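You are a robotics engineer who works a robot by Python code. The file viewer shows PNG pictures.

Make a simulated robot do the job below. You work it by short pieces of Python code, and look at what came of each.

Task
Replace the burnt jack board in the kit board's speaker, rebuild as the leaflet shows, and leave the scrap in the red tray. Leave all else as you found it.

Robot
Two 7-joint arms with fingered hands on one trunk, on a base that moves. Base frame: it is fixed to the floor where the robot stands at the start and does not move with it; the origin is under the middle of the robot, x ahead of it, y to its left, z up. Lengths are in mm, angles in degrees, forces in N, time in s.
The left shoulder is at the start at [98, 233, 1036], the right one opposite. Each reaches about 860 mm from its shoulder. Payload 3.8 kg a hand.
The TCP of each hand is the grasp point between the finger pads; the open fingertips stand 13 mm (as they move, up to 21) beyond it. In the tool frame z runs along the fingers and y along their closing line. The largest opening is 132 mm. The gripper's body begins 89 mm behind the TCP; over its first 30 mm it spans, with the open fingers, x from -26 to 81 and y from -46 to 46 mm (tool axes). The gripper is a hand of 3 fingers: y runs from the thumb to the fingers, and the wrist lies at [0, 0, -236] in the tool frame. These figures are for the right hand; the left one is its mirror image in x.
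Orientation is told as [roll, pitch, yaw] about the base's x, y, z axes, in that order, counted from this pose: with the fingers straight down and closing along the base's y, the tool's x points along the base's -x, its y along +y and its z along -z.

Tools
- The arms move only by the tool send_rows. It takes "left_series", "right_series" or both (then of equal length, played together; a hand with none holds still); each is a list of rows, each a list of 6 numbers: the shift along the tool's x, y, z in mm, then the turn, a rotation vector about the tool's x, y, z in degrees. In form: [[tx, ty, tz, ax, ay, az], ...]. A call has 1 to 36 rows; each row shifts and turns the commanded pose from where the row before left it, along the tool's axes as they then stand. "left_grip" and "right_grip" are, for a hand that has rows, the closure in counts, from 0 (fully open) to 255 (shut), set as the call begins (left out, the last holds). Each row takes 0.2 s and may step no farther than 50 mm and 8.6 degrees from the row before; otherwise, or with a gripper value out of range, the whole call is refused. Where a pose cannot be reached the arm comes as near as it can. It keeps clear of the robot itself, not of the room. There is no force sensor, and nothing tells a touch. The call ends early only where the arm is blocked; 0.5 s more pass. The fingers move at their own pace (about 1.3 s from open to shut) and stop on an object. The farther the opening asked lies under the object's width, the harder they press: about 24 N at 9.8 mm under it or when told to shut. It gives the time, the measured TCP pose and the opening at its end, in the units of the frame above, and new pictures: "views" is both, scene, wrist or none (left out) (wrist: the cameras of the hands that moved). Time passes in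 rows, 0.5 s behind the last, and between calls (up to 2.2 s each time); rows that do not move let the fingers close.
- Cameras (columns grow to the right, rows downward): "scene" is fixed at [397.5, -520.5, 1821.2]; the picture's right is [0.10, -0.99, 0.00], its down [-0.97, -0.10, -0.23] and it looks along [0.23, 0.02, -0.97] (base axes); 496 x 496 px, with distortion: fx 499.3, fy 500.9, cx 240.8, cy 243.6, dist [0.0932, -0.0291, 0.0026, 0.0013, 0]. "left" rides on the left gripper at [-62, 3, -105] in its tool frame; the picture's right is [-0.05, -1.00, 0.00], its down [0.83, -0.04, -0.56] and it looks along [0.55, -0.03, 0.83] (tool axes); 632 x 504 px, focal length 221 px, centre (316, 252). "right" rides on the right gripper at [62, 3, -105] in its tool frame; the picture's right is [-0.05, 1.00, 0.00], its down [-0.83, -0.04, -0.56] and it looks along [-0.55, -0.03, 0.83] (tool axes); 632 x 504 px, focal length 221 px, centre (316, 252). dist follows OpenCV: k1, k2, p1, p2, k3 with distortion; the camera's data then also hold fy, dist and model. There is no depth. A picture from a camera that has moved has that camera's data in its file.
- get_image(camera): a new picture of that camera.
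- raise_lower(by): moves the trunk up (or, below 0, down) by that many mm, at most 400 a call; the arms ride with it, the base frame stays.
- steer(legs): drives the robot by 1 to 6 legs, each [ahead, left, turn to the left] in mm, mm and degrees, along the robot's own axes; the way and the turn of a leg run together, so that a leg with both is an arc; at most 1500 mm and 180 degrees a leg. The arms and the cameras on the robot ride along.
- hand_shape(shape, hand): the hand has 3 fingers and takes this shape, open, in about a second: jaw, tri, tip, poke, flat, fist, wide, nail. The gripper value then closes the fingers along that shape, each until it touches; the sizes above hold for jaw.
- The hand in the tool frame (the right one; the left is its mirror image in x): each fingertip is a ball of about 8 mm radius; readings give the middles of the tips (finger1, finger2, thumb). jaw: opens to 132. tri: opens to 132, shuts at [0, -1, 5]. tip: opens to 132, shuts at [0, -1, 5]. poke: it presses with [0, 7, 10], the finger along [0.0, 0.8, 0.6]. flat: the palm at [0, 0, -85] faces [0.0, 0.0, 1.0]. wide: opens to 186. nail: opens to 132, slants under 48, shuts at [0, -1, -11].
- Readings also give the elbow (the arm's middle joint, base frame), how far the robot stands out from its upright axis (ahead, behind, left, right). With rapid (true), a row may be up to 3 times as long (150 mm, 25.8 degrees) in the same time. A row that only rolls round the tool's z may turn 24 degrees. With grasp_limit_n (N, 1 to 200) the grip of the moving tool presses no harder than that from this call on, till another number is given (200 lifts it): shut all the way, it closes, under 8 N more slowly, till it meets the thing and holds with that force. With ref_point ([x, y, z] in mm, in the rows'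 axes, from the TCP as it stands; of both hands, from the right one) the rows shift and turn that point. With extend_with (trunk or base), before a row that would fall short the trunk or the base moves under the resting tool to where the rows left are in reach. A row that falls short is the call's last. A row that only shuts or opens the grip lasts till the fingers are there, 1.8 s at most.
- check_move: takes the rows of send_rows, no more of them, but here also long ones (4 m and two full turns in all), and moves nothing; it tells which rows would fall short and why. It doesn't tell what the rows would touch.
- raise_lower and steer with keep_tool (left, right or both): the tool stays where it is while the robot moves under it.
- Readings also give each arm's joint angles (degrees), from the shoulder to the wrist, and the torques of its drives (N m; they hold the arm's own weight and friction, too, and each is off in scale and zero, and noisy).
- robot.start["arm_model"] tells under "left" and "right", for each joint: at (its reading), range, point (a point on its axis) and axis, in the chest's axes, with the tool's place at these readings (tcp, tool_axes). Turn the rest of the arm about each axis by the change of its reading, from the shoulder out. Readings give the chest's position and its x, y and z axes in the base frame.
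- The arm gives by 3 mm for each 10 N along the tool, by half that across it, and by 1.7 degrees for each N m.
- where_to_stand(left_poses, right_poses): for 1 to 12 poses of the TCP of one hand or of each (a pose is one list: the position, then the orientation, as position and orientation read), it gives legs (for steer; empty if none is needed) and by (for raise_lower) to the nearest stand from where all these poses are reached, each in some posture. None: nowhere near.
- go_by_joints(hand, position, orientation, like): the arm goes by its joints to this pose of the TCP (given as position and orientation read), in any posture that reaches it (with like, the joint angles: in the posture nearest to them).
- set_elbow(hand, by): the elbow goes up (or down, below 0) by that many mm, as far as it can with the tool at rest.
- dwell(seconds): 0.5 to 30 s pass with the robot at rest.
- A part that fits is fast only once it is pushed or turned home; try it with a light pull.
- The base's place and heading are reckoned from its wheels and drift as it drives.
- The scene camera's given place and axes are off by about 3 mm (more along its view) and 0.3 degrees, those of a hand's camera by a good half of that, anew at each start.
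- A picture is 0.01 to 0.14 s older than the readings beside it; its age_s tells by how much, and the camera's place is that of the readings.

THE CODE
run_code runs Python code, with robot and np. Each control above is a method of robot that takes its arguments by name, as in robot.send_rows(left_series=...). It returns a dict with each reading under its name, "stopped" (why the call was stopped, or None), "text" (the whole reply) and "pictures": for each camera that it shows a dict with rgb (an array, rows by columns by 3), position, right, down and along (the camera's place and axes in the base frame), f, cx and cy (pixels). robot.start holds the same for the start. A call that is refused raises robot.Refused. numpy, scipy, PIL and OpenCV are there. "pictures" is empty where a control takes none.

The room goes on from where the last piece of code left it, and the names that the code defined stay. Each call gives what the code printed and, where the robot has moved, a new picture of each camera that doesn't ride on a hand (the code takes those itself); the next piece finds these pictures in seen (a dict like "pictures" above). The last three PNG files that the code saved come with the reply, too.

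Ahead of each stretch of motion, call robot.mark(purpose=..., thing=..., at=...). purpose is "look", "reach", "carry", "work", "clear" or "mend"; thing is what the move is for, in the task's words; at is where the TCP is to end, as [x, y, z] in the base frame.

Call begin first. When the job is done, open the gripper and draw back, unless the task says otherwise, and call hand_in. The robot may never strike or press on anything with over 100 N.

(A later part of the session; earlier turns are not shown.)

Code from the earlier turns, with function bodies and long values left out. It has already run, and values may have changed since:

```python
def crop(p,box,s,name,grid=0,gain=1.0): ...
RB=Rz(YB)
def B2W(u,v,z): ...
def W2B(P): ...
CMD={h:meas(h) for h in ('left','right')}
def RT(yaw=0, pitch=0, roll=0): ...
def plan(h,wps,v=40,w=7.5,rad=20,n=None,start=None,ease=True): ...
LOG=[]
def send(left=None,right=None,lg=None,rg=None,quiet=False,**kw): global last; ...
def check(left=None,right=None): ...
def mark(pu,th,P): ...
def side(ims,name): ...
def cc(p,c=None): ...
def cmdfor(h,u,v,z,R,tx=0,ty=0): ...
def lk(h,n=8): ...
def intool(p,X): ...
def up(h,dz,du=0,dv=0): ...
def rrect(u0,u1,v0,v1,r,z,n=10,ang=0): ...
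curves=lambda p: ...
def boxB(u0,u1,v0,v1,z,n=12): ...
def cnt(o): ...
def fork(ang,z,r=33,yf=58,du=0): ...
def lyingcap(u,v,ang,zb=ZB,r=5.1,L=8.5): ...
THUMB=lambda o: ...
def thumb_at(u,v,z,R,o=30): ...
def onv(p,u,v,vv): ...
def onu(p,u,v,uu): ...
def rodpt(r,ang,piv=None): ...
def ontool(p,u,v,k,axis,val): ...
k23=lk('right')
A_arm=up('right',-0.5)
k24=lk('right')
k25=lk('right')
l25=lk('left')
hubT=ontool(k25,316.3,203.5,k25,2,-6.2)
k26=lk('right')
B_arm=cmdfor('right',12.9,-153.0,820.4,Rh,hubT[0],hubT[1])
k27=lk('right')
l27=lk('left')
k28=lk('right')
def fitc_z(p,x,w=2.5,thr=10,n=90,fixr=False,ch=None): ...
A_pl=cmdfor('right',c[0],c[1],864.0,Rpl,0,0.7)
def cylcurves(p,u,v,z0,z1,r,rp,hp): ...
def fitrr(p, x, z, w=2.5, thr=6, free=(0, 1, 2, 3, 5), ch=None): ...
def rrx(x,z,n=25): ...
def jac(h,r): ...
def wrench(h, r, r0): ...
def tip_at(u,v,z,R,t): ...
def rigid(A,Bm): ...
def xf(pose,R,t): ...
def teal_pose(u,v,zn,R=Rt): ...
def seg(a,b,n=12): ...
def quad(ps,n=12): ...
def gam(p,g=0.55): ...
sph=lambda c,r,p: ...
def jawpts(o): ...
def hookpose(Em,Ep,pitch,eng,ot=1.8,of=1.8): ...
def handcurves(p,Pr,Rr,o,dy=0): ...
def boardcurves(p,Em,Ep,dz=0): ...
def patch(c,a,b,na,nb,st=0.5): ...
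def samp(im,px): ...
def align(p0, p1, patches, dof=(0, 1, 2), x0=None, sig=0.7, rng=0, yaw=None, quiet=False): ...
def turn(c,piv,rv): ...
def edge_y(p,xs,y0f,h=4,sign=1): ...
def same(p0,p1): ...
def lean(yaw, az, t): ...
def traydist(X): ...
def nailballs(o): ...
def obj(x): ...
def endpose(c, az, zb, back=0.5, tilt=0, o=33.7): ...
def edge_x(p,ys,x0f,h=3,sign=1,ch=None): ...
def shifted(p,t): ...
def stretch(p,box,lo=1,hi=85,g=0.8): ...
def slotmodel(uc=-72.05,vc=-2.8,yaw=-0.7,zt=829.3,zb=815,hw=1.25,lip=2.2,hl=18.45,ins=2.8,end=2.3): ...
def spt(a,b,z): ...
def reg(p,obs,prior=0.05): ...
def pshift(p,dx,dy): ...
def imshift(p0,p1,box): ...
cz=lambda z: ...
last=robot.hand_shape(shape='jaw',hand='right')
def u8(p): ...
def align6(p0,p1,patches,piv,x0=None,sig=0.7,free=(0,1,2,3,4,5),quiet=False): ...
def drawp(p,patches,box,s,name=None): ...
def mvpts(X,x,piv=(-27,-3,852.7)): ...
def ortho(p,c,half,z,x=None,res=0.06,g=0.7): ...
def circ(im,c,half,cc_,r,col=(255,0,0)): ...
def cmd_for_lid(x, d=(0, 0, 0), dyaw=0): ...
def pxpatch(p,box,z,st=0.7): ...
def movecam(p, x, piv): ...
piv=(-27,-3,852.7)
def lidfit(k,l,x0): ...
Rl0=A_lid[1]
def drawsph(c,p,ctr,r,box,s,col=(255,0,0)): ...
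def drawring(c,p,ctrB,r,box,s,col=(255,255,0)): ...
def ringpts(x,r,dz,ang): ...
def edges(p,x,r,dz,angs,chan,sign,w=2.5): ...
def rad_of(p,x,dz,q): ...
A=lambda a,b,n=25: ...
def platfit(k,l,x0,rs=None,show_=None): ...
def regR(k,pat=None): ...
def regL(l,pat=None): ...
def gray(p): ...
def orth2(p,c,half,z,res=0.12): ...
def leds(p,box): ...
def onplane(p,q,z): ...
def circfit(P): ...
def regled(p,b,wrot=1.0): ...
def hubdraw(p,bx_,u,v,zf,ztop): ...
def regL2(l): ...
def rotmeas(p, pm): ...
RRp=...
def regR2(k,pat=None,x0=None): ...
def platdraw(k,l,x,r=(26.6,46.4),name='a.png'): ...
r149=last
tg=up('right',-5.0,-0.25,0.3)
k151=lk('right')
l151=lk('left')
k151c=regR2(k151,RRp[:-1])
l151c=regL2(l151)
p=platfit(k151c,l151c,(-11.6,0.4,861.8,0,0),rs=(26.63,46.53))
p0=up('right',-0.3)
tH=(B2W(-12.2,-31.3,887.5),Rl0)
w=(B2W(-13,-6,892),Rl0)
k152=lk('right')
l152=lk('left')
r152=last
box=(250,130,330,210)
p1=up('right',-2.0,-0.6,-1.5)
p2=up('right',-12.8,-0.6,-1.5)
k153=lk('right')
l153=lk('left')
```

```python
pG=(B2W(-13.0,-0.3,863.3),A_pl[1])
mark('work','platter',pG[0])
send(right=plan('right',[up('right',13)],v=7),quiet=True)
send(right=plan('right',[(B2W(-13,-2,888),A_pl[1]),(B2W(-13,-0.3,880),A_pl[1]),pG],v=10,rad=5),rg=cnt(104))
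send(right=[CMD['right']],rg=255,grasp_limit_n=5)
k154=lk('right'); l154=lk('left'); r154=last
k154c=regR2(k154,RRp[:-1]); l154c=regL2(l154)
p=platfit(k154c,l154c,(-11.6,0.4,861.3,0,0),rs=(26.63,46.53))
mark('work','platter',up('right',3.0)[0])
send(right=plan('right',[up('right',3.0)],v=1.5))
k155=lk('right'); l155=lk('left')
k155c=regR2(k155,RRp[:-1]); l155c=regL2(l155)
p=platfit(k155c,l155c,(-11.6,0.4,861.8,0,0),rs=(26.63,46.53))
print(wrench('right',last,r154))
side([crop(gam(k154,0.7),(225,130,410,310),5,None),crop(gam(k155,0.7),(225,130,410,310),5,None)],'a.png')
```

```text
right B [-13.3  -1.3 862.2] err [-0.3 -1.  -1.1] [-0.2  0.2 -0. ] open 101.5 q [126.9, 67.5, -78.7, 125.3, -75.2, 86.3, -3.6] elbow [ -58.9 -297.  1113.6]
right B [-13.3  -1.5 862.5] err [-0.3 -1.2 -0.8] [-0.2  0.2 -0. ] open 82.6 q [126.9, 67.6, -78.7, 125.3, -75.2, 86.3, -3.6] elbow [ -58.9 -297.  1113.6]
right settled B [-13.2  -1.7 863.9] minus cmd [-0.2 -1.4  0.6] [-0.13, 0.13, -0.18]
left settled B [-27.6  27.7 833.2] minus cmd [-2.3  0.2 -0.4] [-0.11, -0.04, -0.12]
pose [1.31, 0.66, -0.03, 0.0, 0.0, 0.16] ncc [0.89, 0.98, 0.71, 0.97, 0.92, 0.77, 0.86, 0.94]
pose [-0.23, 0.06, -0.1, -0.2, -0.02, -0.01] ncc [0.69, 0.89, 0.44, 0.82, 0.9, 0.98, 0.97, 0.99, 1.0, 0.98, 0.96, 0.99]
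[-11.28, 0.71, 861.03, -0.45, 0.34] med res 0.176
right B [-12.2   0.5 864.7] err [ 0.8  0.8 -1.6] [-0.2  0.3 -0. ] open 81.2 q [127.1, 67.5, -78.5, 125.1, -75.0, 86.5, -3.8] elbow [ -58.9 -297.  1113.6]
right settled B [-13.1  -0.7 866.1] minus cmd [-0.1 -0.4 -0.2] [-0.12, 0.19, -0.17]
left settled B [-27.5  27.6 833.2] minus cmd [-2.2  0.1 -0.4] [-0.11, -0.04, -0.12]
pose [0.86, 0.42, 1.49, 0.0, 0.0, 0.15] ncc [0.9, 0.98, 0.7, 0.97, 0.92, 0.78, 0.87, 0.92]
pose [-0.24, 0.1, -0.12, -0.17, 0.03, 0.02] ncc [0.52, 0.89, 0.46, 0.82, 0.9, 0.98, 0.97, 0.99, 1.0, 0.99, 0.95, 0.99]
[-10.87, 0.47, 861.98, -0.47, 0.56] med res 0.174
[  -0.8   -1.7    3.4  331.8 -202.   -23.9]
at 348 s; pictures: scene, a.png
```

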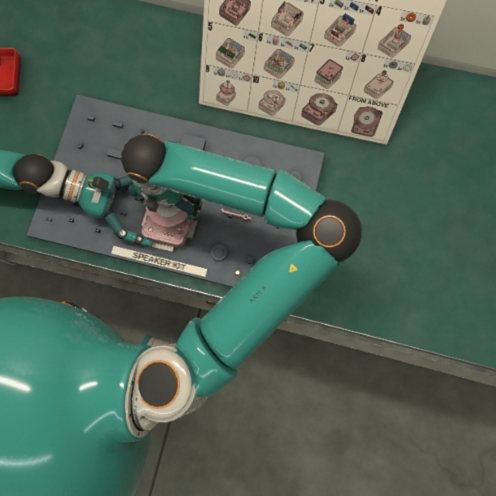

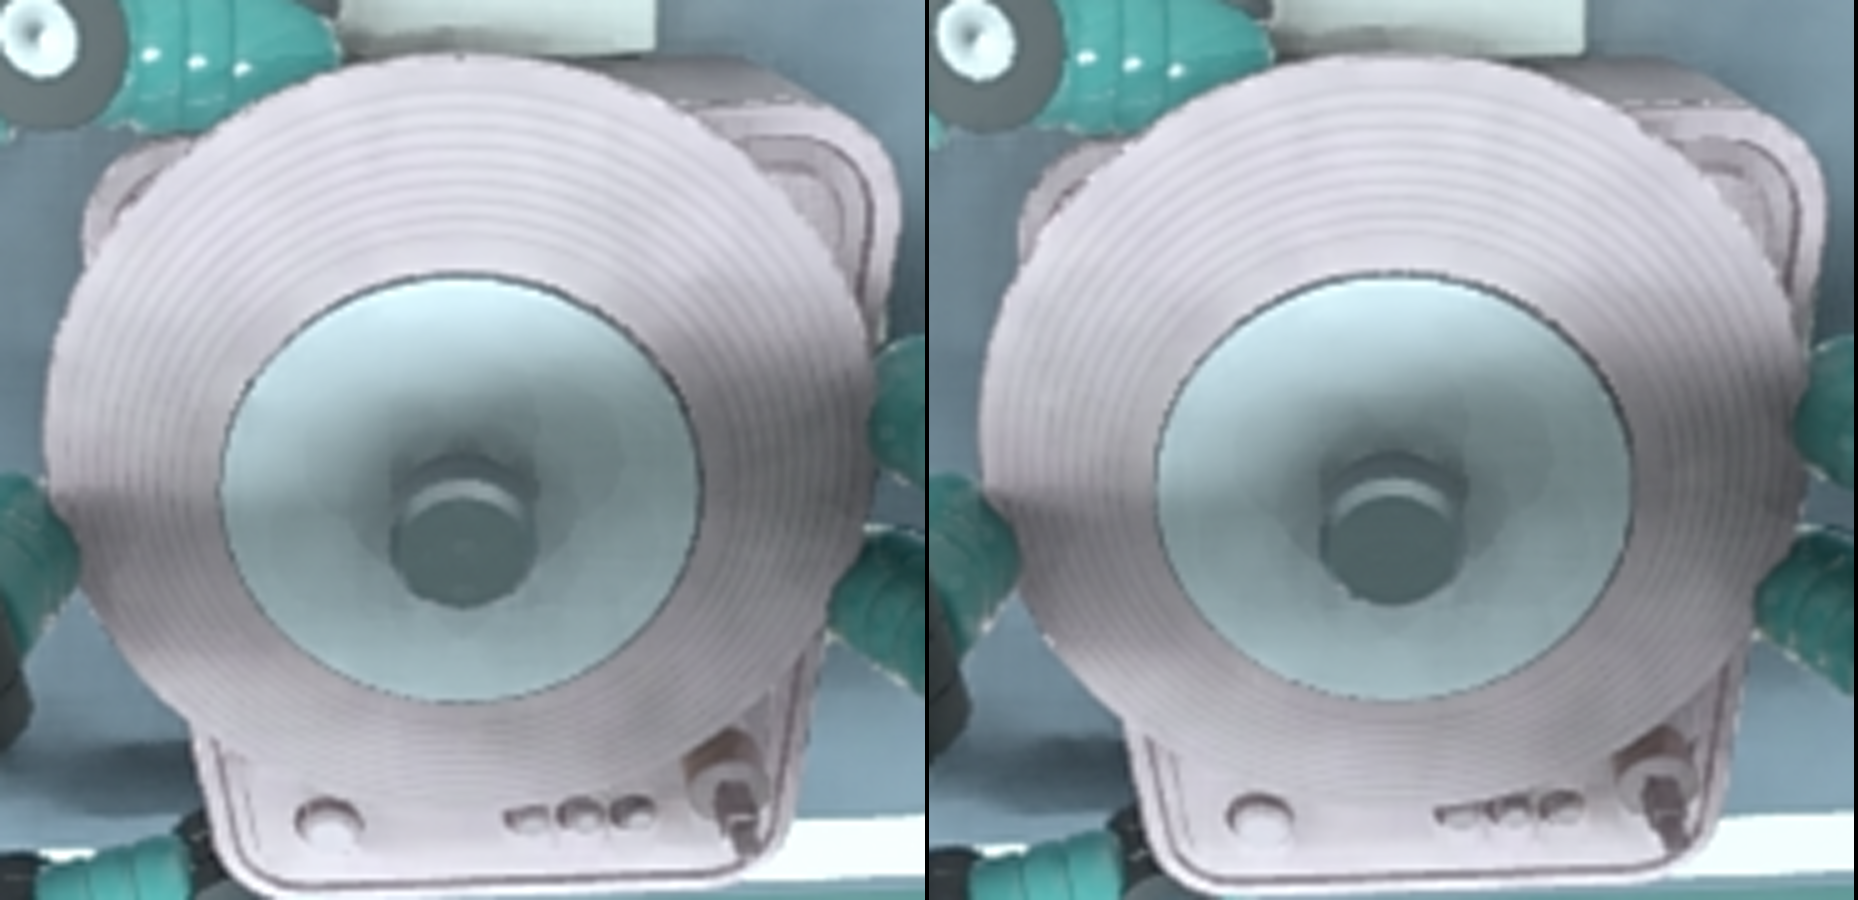

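```python
CAP=[pxpatch(k154c,(300,222,336,255),869.5,0.3)]
LAB=[pxpatch(k154c,b,861.9,0.4) for b in [(290,182,345,194),(266,210,276,245),(360,210,370,245),(295,264,340,274)]]
print('cap',end=' '); align6(k154c,k155c,CAP,(-11.6,0.4,866),free=(1,2))
print('label',end=' '); align6(k154c,k155c,LAB,(-11.6,0.4,866),free=(1,2))
print('label',end=' '); align6(k154c,k155c,LAB,(-11.6,0.4,866),free=(0,1,2))
LIDp=[pxpatch(k154c,b,852.7,0.4) for b in [(380,152,406,178),(240,156,258,170),(282,286,300,302),(355,288,380,306),(270,296,300,310)]]
print('lid',end=' '); align6(k154c,k155c,LIDp,piv,free=(0,1,2))
# left camera
PLp=[pxpatch(l154c,b,861,0.4) for b in [(195,170,212,215),(325,150,342,200),(322,130,362,152),(318,222,360,238)]]
print('platter L',end=' '); align6(l154c,l155c,PLp,(-11.6,0.4,861),free=(0,2,3,4))
print('platter L',end=' '); align6(l154c,l155c,PLp,(-11.6,0.4,861),free=(0,1,2))
for i in (33,34,35,36): print(i,wrench('right',LOG[i][0],LOG[33][0]),np.round(W2B(np.array(LOG[i][0]['right_position'])),1))
side([crop(gam(l154,0.7),(170,110,430,260),3.6,None),crop(gam(l155,0.7),(170,110,430,260),3.6,None)],'a.png')
```

```text
cap pose [0.0, 0.18, 0.18, 0.0, 0.0, 0.0] ncc [0.99]
label pose [0.0, -0.41, 0.24, 0.0, 0.0, 0.0] ncc [0.94, 0.98, 0.94, 0.92]
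label pose [0.48, -0.27, 1.27, 0.0, 0.0, 0.0] ncc [0.98, 0.99, 0.94, 0.95]
lid pose [0.08, -0.01, 0.05, 0.0, 0.0, 0.0] ncc [0.98, 0.97, 0.99, 0.99, 0.99]
platter L pose [0.38, 0.0, 0.93, 0.03, 0.08, 0.0] ncc [0.99, 0.97, 0.97, 0.98]
platter L pose [0.39, -0.17, 0.83, 0.0, 0.0, 0.0] ncc [0.99, 0.97, 0.97, 0.98]
33 [0. 0. 0. 0. 0. 0.] [-10.6   1.9 862.2]
34 [   0.6    3.1   -0.3 -383.6  161.3    1.6] [-10.5   2.6 863.4]
35 [  0.8  -0.5   5.4 -18.2 231.7 -21.6] [-10.2   2.6 869.7]
36 [   3.4    3.5    1.8 -847.7  813.3   29.7] [ -9.4   3.4 926.5]
at 348 s; pictures: a.png
```

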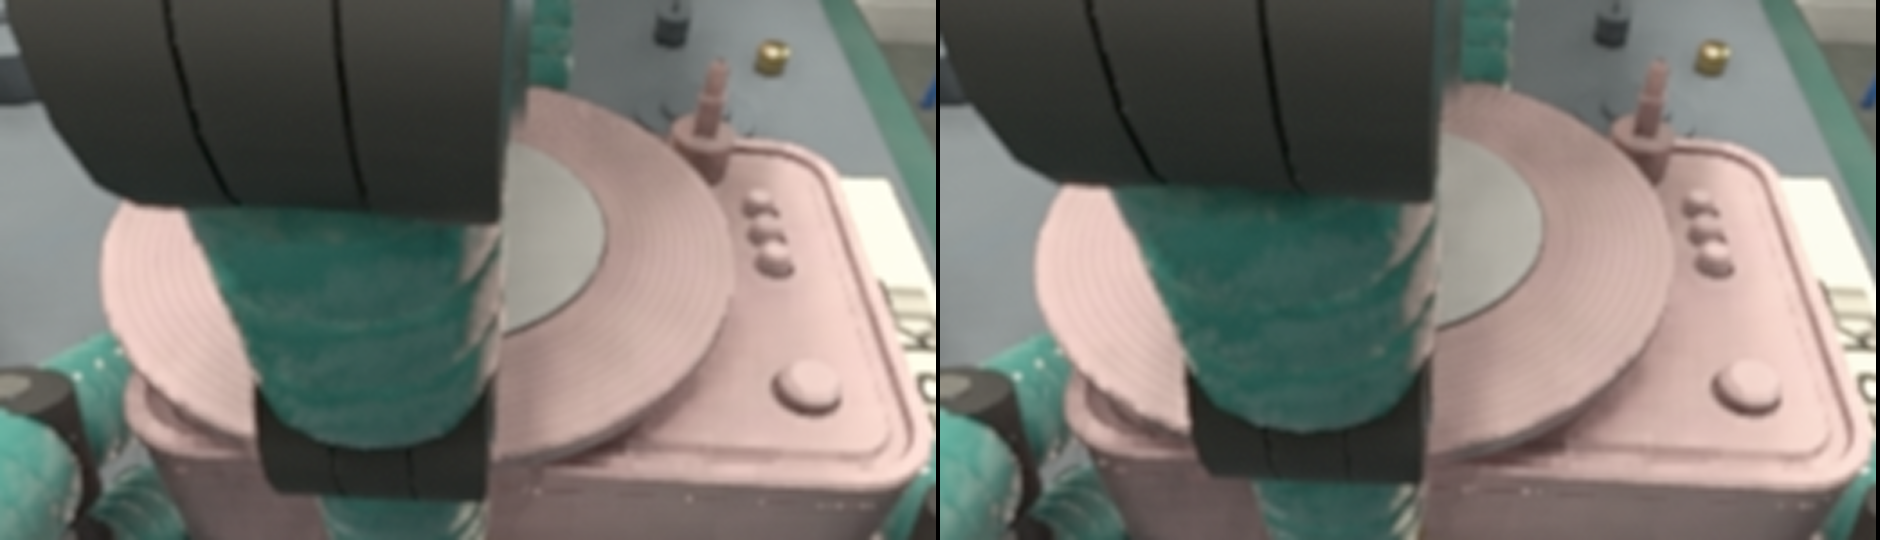

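```python
print('cap',end=' '); align6(k154c,k155c,CAP,(-11.6,0.4,866),free=(0,1,2))
mark('work','platter',up('right',1.5)[0])
send(right=plan('right',[up('right',1.5)],v=1.0))
k156=lk('right'); l156=lk('left')
k156c=regR2(k156,RRp[:-1]); l156c=regL2(l156)
p=platfit(k156c,l156c,(-11.6,0.4,861.8,0,0),rs=(26.63,46.53))
print('cap',end=' '); align6(k154c,k156c,CAP,(-11.6,0.4,866),free=(0,1,2))
print('cap',end=' '); align6(k154c,k156c,CAP,(-11.6,0.4,866),free=(1,2))
print('lid',end=' '); align6(k154c,k156c,LIDp,piv,free=(0,1,2))
print('platter L',end=' '); align6(l154c,l156c,PLp,(-11.6,0.4,861),free=(0,1,2))
print(wrench('right',last,r154))
```

```text
cap pose [0.19, 0.18, 0.52, 0.0, 0.0, 0.0] ncc [0.99]
right B [-12.1  -0.9 866. ] err [ 0.9 -0.6 -1.8] [-0.2  0.2 -0. ] open 81.1 q [127.1, 67.6, -78.5, 125.1, -74.9, 86.5, -3.7] elbow [ -61.3 -294.3 1111. ]
right settled B [-13.7   0.3 866.6] minus cmd [-0.7  0.6 -1.2] [-0.1, 0.19, -0.13]
left settled B [-27.5  27.6 833.3] minus cmd [-2.2  0.2 -0.3] [-0.12, -0.05, -0.13]
pose [0.99, 0.42, 2.43, 0.0, 0.0, 0.18] ncc [0.9, 0.99, 0.76, 0.98, 0.93, 0.86, 0.85, 0.95]
pose [-0.29, 0.15, -0.14, -0.18, 0.01, 0.02] ncc [0.51, 0.9, 0.46, 0.81, 0.92, 0.98, 0.96, 0.99, 1.0, 0.98, 0.95, 0.99]
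[-10.87, 0.51, 862.15, -0.51, 0.47] med res 0.169
cap pose [-0.2, 0.31, -0.16, 0.0, 0.0, 0.0] ncc [0.99]
cap pose [0.0, 0.3, 0.18, 0.0, 0.0, 0.0] ncc [0.99]
lid pose [0.09, 0.08, -0.06, 0.0, 0.0, 0.0] ncc [0.98, 0.98, 0.99, 0.99, 0.99]
platter L pose [0.38, -0.19, 1.11, 0.0, 0.0, 0.0] ncc [0.99, 0.98, 0.96, 0.97]
[  0.4  -0.2   4.2 -64.6  37.3  13.1]
at 349 s; pictures: scene
```

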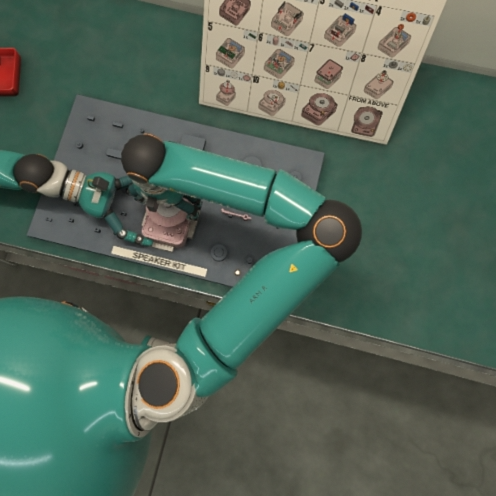

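```python
p0=up('right',-3.6)
mark('clear','platter',up('right',30)[0])
send(right=plan('right',[p0],v=2),quiet=True)
print(W2B(B_arm[0]),W2B(A_arm[0]),hubT)
mid=(B2W(4,-100,905),RT(128))
ps=[p0]+plan('right',[up('right',30),mid],v=26,w=8,rad=14,start=p0)
check(right=ps)
mark('reach','tonearm',mid[0])
send(right=ps,rg=cnt(104),grasp_limit_n=200)
l157=lk('left'); k157=lk('right')
box=(190,110,430,260)
side([crop(gam(l27,0.7),box,4,None),crop(gam(l157,0.7),box,4,None)],'a.png')
side([u8(k24),u8(k25),u8(k27)],'b.png')
for n in (22,23,24,25,26,27,28): print(n,np.round(W2B(globals()['k%d'%n]['cmd'][0]),1))
```

```text
[  11.8 -130.3  820.2] [-52.9 -10.6 859.3] [22.9 -0.8 -6.2]
10 every row is in reach
right fingertips at the last pose, as now bent (base frame): [[642.0, -477.0, 900.0], [631.0, -455.0, 900.0], [724.0, -415.0, 901.0]]
right B [   4.1 -100.5  904.9] err [ 0.1 -0.5 -0.1] [ 0.1 -0.1 -0. ] open 102.2 q [128.0, 85.5, -78.4, 124.3, -70.6, 90.3, 30.1] elbow [-133.9 -365.9 1130.8]
left settled B [-27.5  27.7 833.2] minus cmd [-2.2  0.2 -0.4] [-0.11, -0.04, -0.1]
right settled B [   3.4 -100.3  904.6] minus cmd [-0.6 -0.3 -0.4] [0.01, -0.12, 0.0]
22 [-51.3 -10.  884.5]
23 [-52.9 -10.6 859.8]
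24 [-52.9 -10.6 859.3]
25 [-52.9 -10.6 873.3]
26 [  12.  -130.9  837.8]
27 [  11.8 -130.3  820.2]
28 [  11.8 -130.3  820.2]
at 353 s; pictures: scene, a.png, b.png
```

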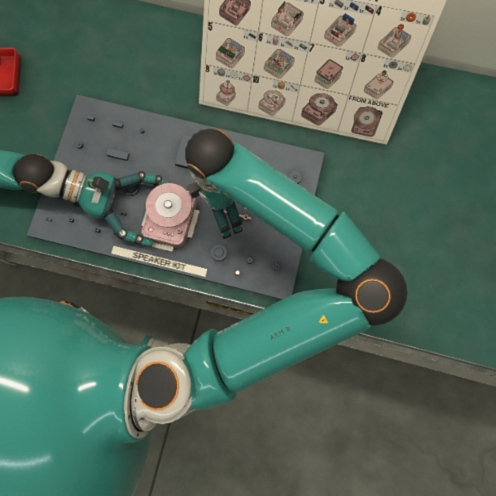

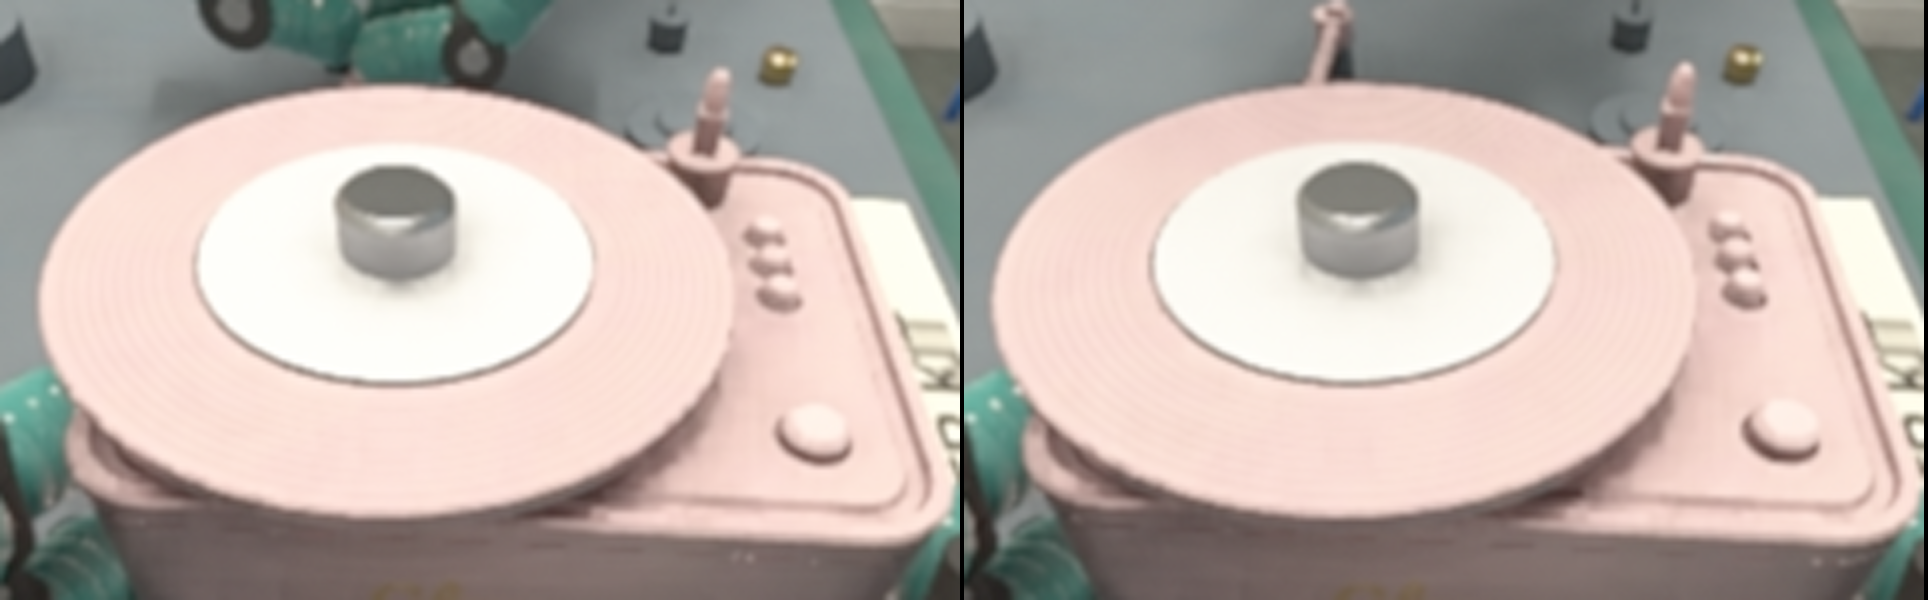

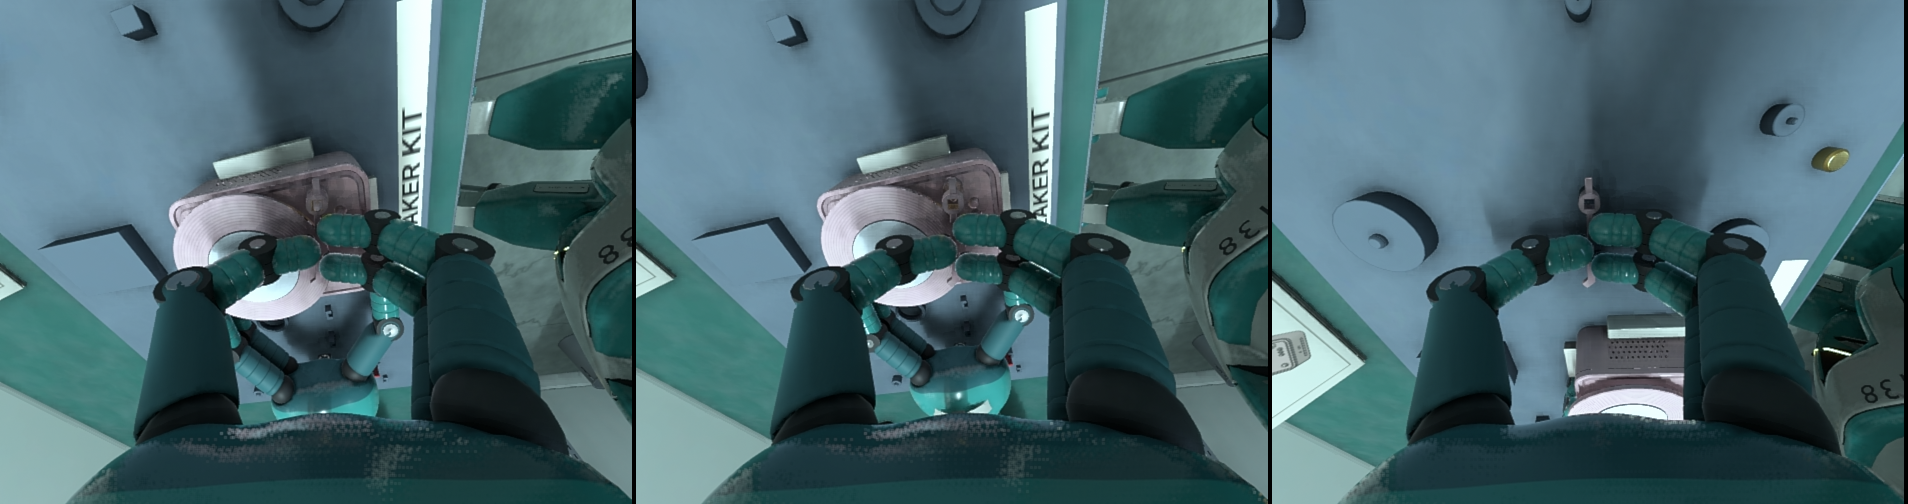

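```python
hov=(B_arm[0]+np.array([0,0,15.]),B_arm[1])
mark('reach','tonearm',hov[0])
last=robot.hand_shape(shape='nail',hand='right')
ps=plan('right',[(B_arm[0]+RB@np.array([0,2,50.]),RT(95)),hov],v=18,w=7.5,rad=15)
check(right=ps)
send(right=ps,rg=cnt(14))
k158=lk('right')
print(last['right_fingertips'])
bx=(260,150,380,310)
side([crop(gam(k158,0.7),bx,5,None,grid=20),crop(gam(k28,0.7),bx,5,None,grid=20),crop(gam(k27,0.7),bx,5,None,grid=20)],'a.png')
```

```text
8 every row is in reach
right fingertips at the last pose, as now bent (base frame): [[606.0, -475.0, 831.0], [610.0, -451.0, 830.0], [755.0, -484.0, 831.0]]
right B [  11.9 -129.9  835.3] err [0.1 0.3 0.1] [-0.1 -0.1  0.3] open 23.2 q [121.5, 88.9, -84.9, 125.8, -78.9, 82.0, 63.3] elbow [-146.9 -381.9 1107.2]
right settled B [  12.3 -130.5  836. ] minus cmd [ 0.4 -0.2  0.8] [-0.02, -0.05, 0.28]
[[12.0, 15.9, -10.4], [-11.6, 15.5, -10.8], [0.5, -26.1, -12.3]]
at 356 s; pictures: scene, a.png
```

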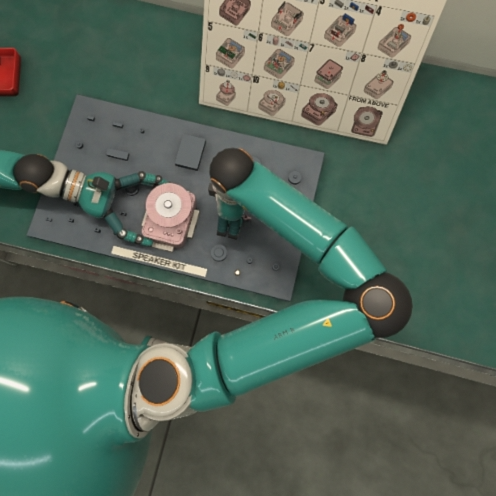

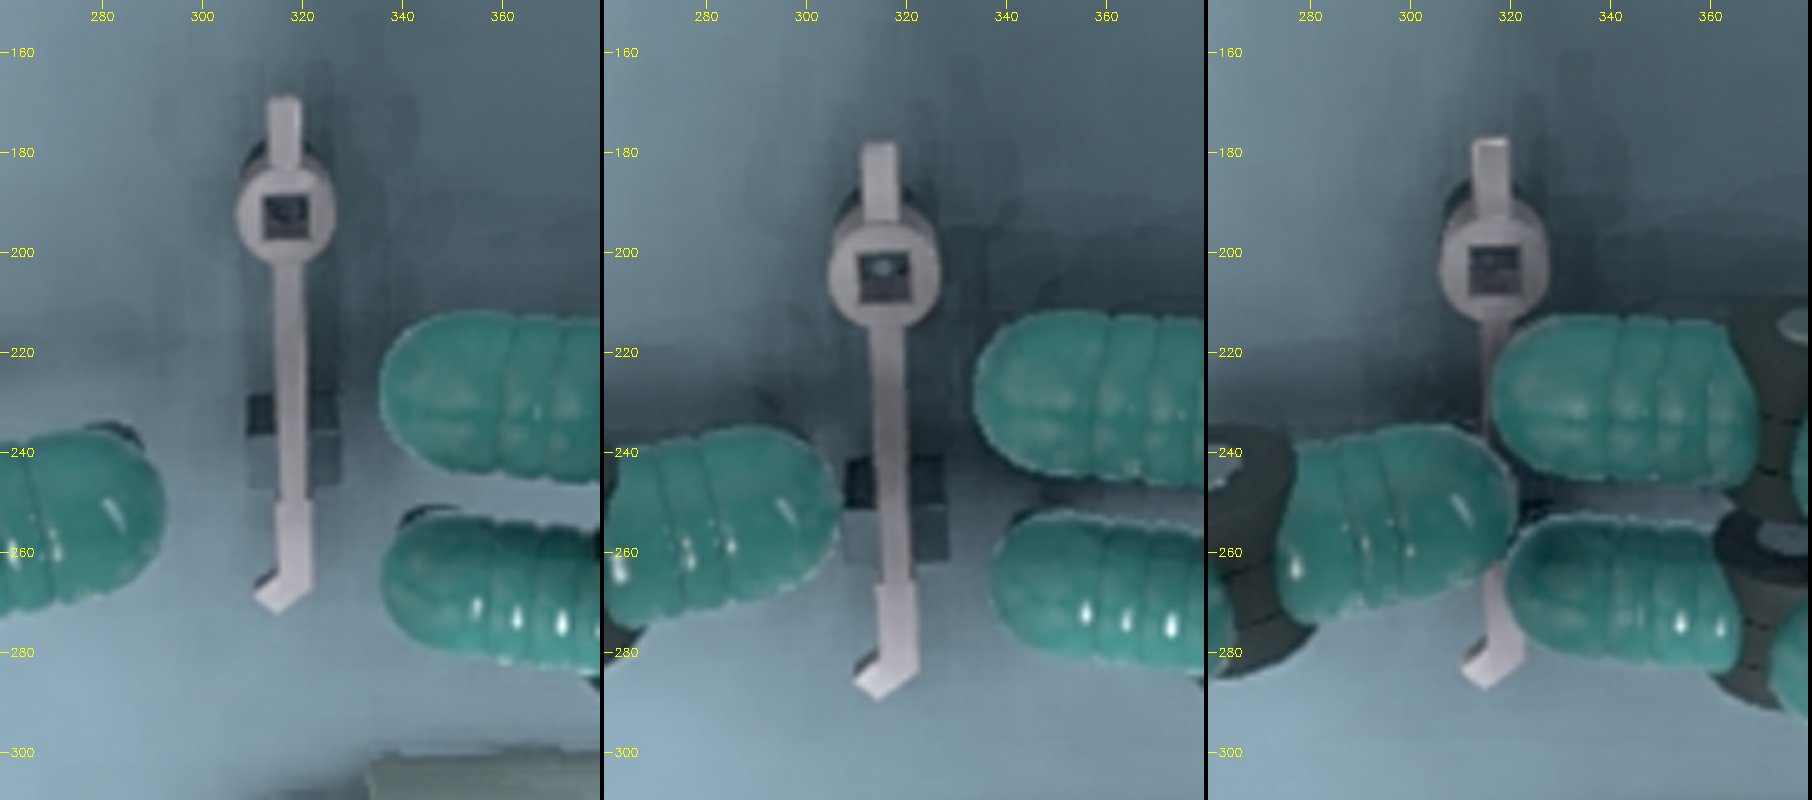

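```python
k158=lk('right')
TA=[pxpatch(k28,(302,192,330,218),826.5,0.4),pxpatch(k28,(307,175,323,192),826,0.4),pxpatch(k28,(306,266,327,292),825.5,0.4)]
x=align6(k28,k158,TA,(12.9,-135,826),free=(0,1,2,5))
print('27 vs 28',end=' '); align6(k28,k27,TA,(12.9,-135,826),free=(0,1,2,5))
side([drawp(gam(k158,0.7),[mvpts(X,x,(12.9,-135,826)) for X in TA],bx,5),drawp(gam(k28,0.7),TA,bx,5),crop(gam(k25,0.7),bx,5,None,grid=20)],'a.png')
```

```text
right settled B [  12.3 -130.5  836. ] minus cmd [ 0.4 -0.2  0.8] [-0.02, -0.05, 0.28]
pose [-1.06, -0.16, -2.36, 0.0, 0.0, -0.44] ncc [0.94, 0.98, 0.98]
27 vs 28 pose [-0.34, -0.35, -1.21, 0.0, 0.0, -0.73] ncc [0.92, 0.97, 0.78]
at 356 s; pictures: a.png
```

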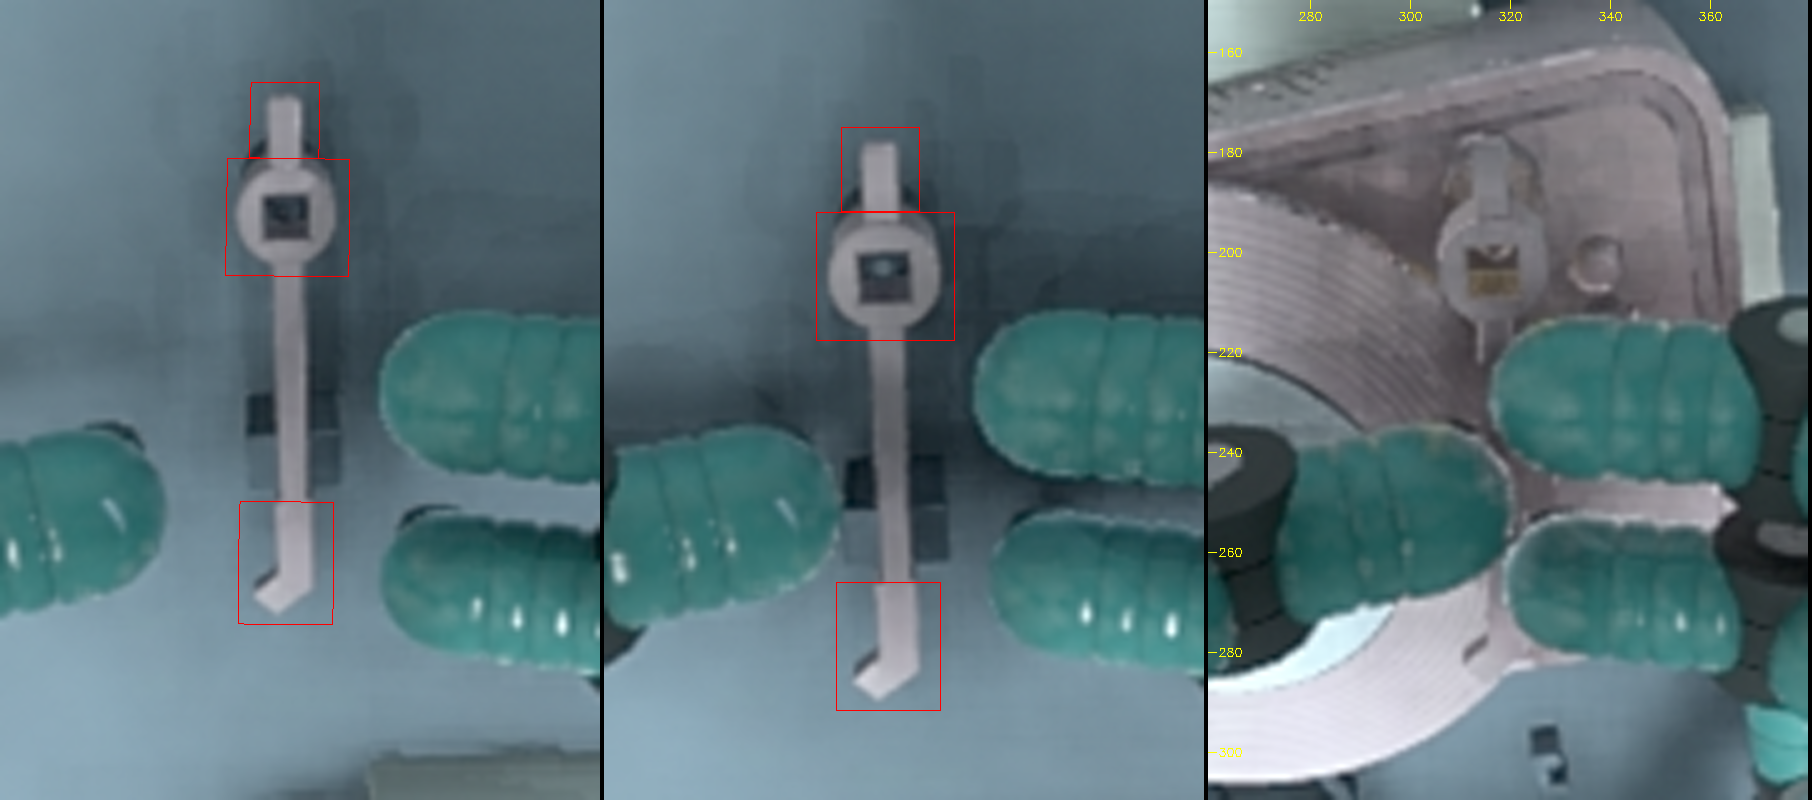

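```python
tg=(B_arm[0]+RB@np.array([-0.7,-0.1,0.3]),B_arm[1])
mark('reach','tonearm',tg[0])
r158=last
send(right=plan('right',[tg],v=6))
k159=lk('right')
print(last['right_fingertips'],wrench('right',last,r158))
print('vs k28',end=' '); x=align6(k28,same(k28,k159),TA,(12.9,-135,826),free=(0,1,2,5))
side([crop(gam(k159,0.7),bx,5,None,grid=20),crop(gam(k28,0.7),bx,5,None,grid=20),crop(gam(k23,0.7),bx,5,None,grid=20)],'a.png')
```

```text
right B [  11.9 -131.   820.3] err [ 0.8 -0.7 -0.2] [-0.1 -0.1  0.3] open 14.1 q [121.6, 88.5, -88.1, 126.1, -80.7, 79.4, 63.5] elbow [-143.2 -378.9 1107.3]
right settled B [  11.7 -130.6  822. ] minus cmd [ 0.5 -0.2  1.5] [-0.06, -0.03, 0.26]
[[12.7, 15.0, -10.3], [-12.3, 14.6, -11.6], [0.1, -15.5, -12.5]] [   0.4    2.1   -1.2 -482.    29.9  -44. ]
vs k28 pose [-0.9, -0.39, -0.44, 0.0, 0.0, -0.46] ncc [0.99, 0.99, 0.99]
at 357 s; pictures: scene, a.png
```

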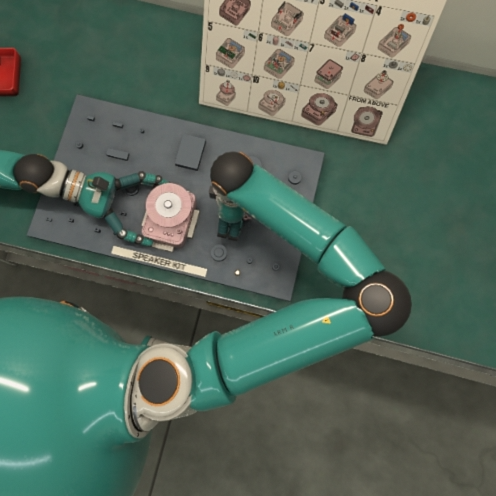

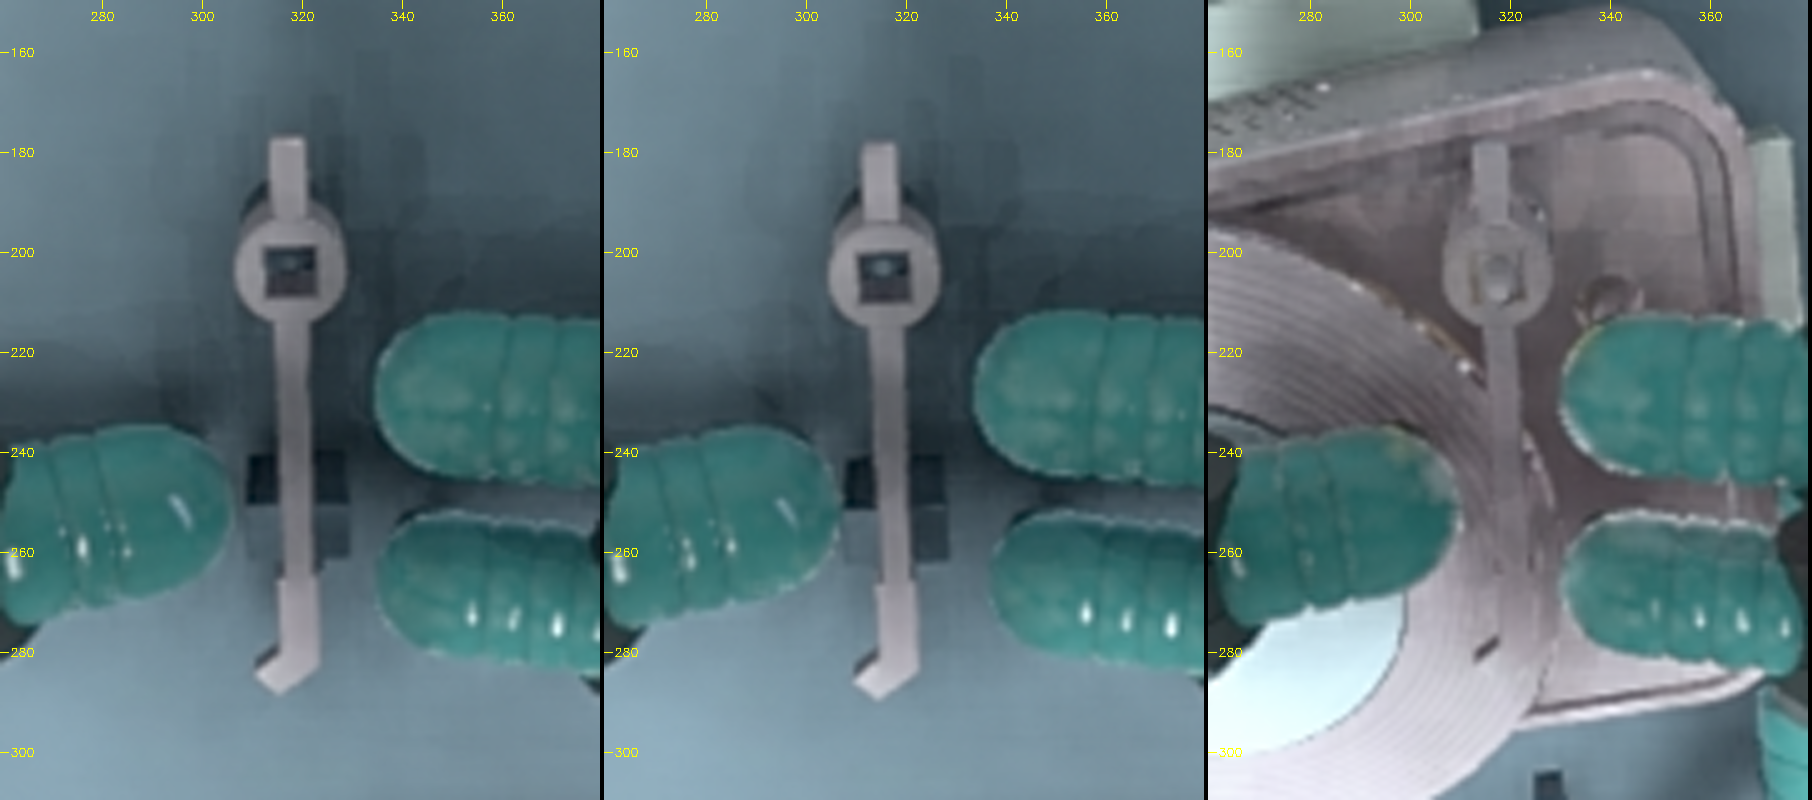

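```python
mark('reach','tonearm',CMD['right'][0])
send(right=[CMD['right']],rg=255,grasp_limit_n=5)
k160=lk('right')
print(last['right_fingertips'])
mark('carry','tonearm',up('right',12)[0])
send(right=plan('right',[up('right',12)],v=5))
k161=lk('right')
TA2=[TA[0],TA[1],pxpatch(k28,(306,276,322,292),825.5,0.4)]
print('vs k27',end=' '); x=align6(k27,same(k27,k160),TA2,(12.9,-135,826),free=(0,1,2,5))
print('vs k26',end=' '); x=align6(same(k27,k26),same(k27,k161),TA2,(12.9,-135,826),free=(0,1,2,5))
side([crop(gam(k160,0.7),bx,5,None,grid=20),crop(gam(k161,0.7),bx,5,None,grid=20),crop(gam(k26,0.7),bx,5,None,grid=20)],'a.png')
```

```text
right B [  11.9 -130.4  821.2] err [ 0.8 -0.1  0.7] [-0.1 -0.1  0.3] open 0.1 q [121.7, 88.5, -88.1, 126.1, -80.6, 79.4, 63.5] elbow [-143.2 -378.9 1107.3]
right settled B [  10.7 -131.1  821.7] minus cmd [-0.4 -0.7  1.2] [-0.06, 0.03, 0.24]
[[12.1, 6.7, -11.0], [-12.3, 6.7, -10.9], [-0.3, -8.2, -11.2]]
right B [  11.6 -130.2  832.6] err [0.4 0.2 0.1] [0.  0.  0.4] open 0.1 q [122.7, 88.9, -87.1, 126.0, -79.2, 80.8, 63.2] elbow [-146.2 -381.4 1112.5]
right settled B [  10.5 -130.4  834.1] minus cmd [-0.6  0.   1.6] [-0.08, -0.04, 0.36]
vs k27 pose [-0.12, -0.09, 0.72, 0.0, 0.0, 0.27] ncc [0.99, 0.98, 0.99]
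vs k26 pose [-0.27, -0.53, 1.18, 0.0, 0.0, 0.16] ncc [0.96, 0.98, 0.98]
at 360 s; pictures: scene, a.png
```

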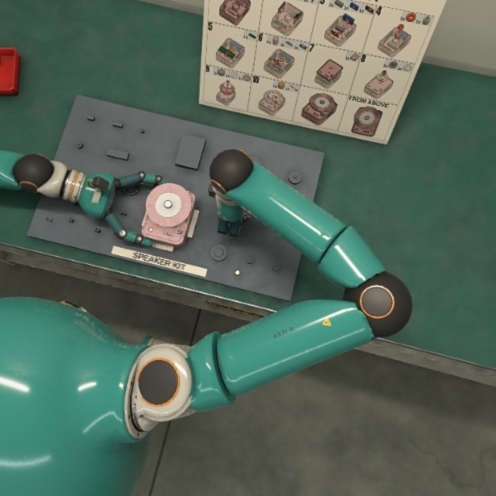

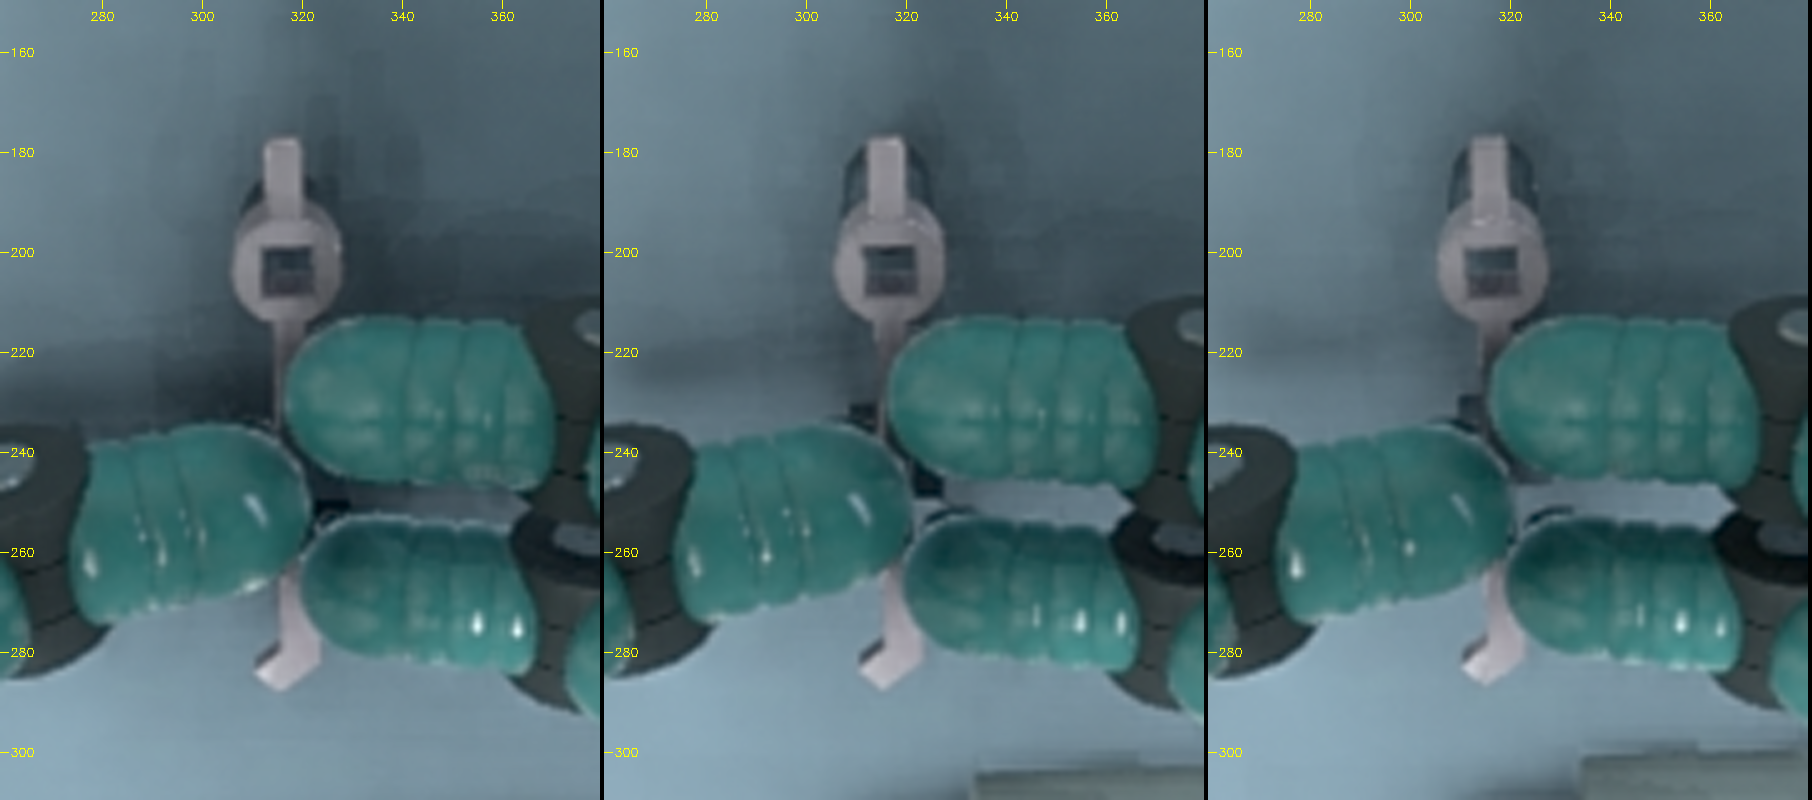

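```python
hov=(A_arm[0]+RB@np.array([-0.8,0.0,13.0]),A_arm[1])
w1=up('right',52,-8,12); w2=(hov[0]+RB@np.array([1,-3,16.]),A_arm[1])
ps=plan('right',[w1,w2,hov],v=24,rad=22)
check(right=ps)
mark('carry','tonearm',hov[0])
send(right=ps)
k162=lk('right'); l162=lk('left')
bx=(270,150,380,260); bl=(330,95,400,175)
side([crop(gam(k162,0.6),bx,7,None,grid=20),crop(gam(k25,0.6),bx,7,None,grid=20)],'a.png')
side([crop(gam(l162,0.7),(300,80,420,220),6,None,grid=20),crop(gam(l25,0.7),(300,80,420,220),6,None,grid=20)],'b.png')
```

```text
9 every row is in reach
right fingertips at the last pose, as now bent (base frame): [[624.0, -355.0, 884.0], [631.0, -332.0, 882.0], [642.0, -348.0, 884.0]]
right B [-53.3 -11.  872. ] err [ 0.4 -0.4 -0.3] [-0.  -0.1 -0. ] open 0.1 q [133.2, 71.4, -83.1, 133.7, -72.0, 82.5, 100.2] elbow [ -78.7 -309.8 1139.2]
right settled B [-53.5 -10.8 872.6] minus cmd [ 0.2 -0.2  0.3] [-0.08, -0.12, 0.03]
left settled B [-27.5  27.6 833.2] minus cmd [-2.2  0.1 -0.4] [-0.1, -0.05, -0.09]
at 362 s; pictures: scene, a.png, b.png
```

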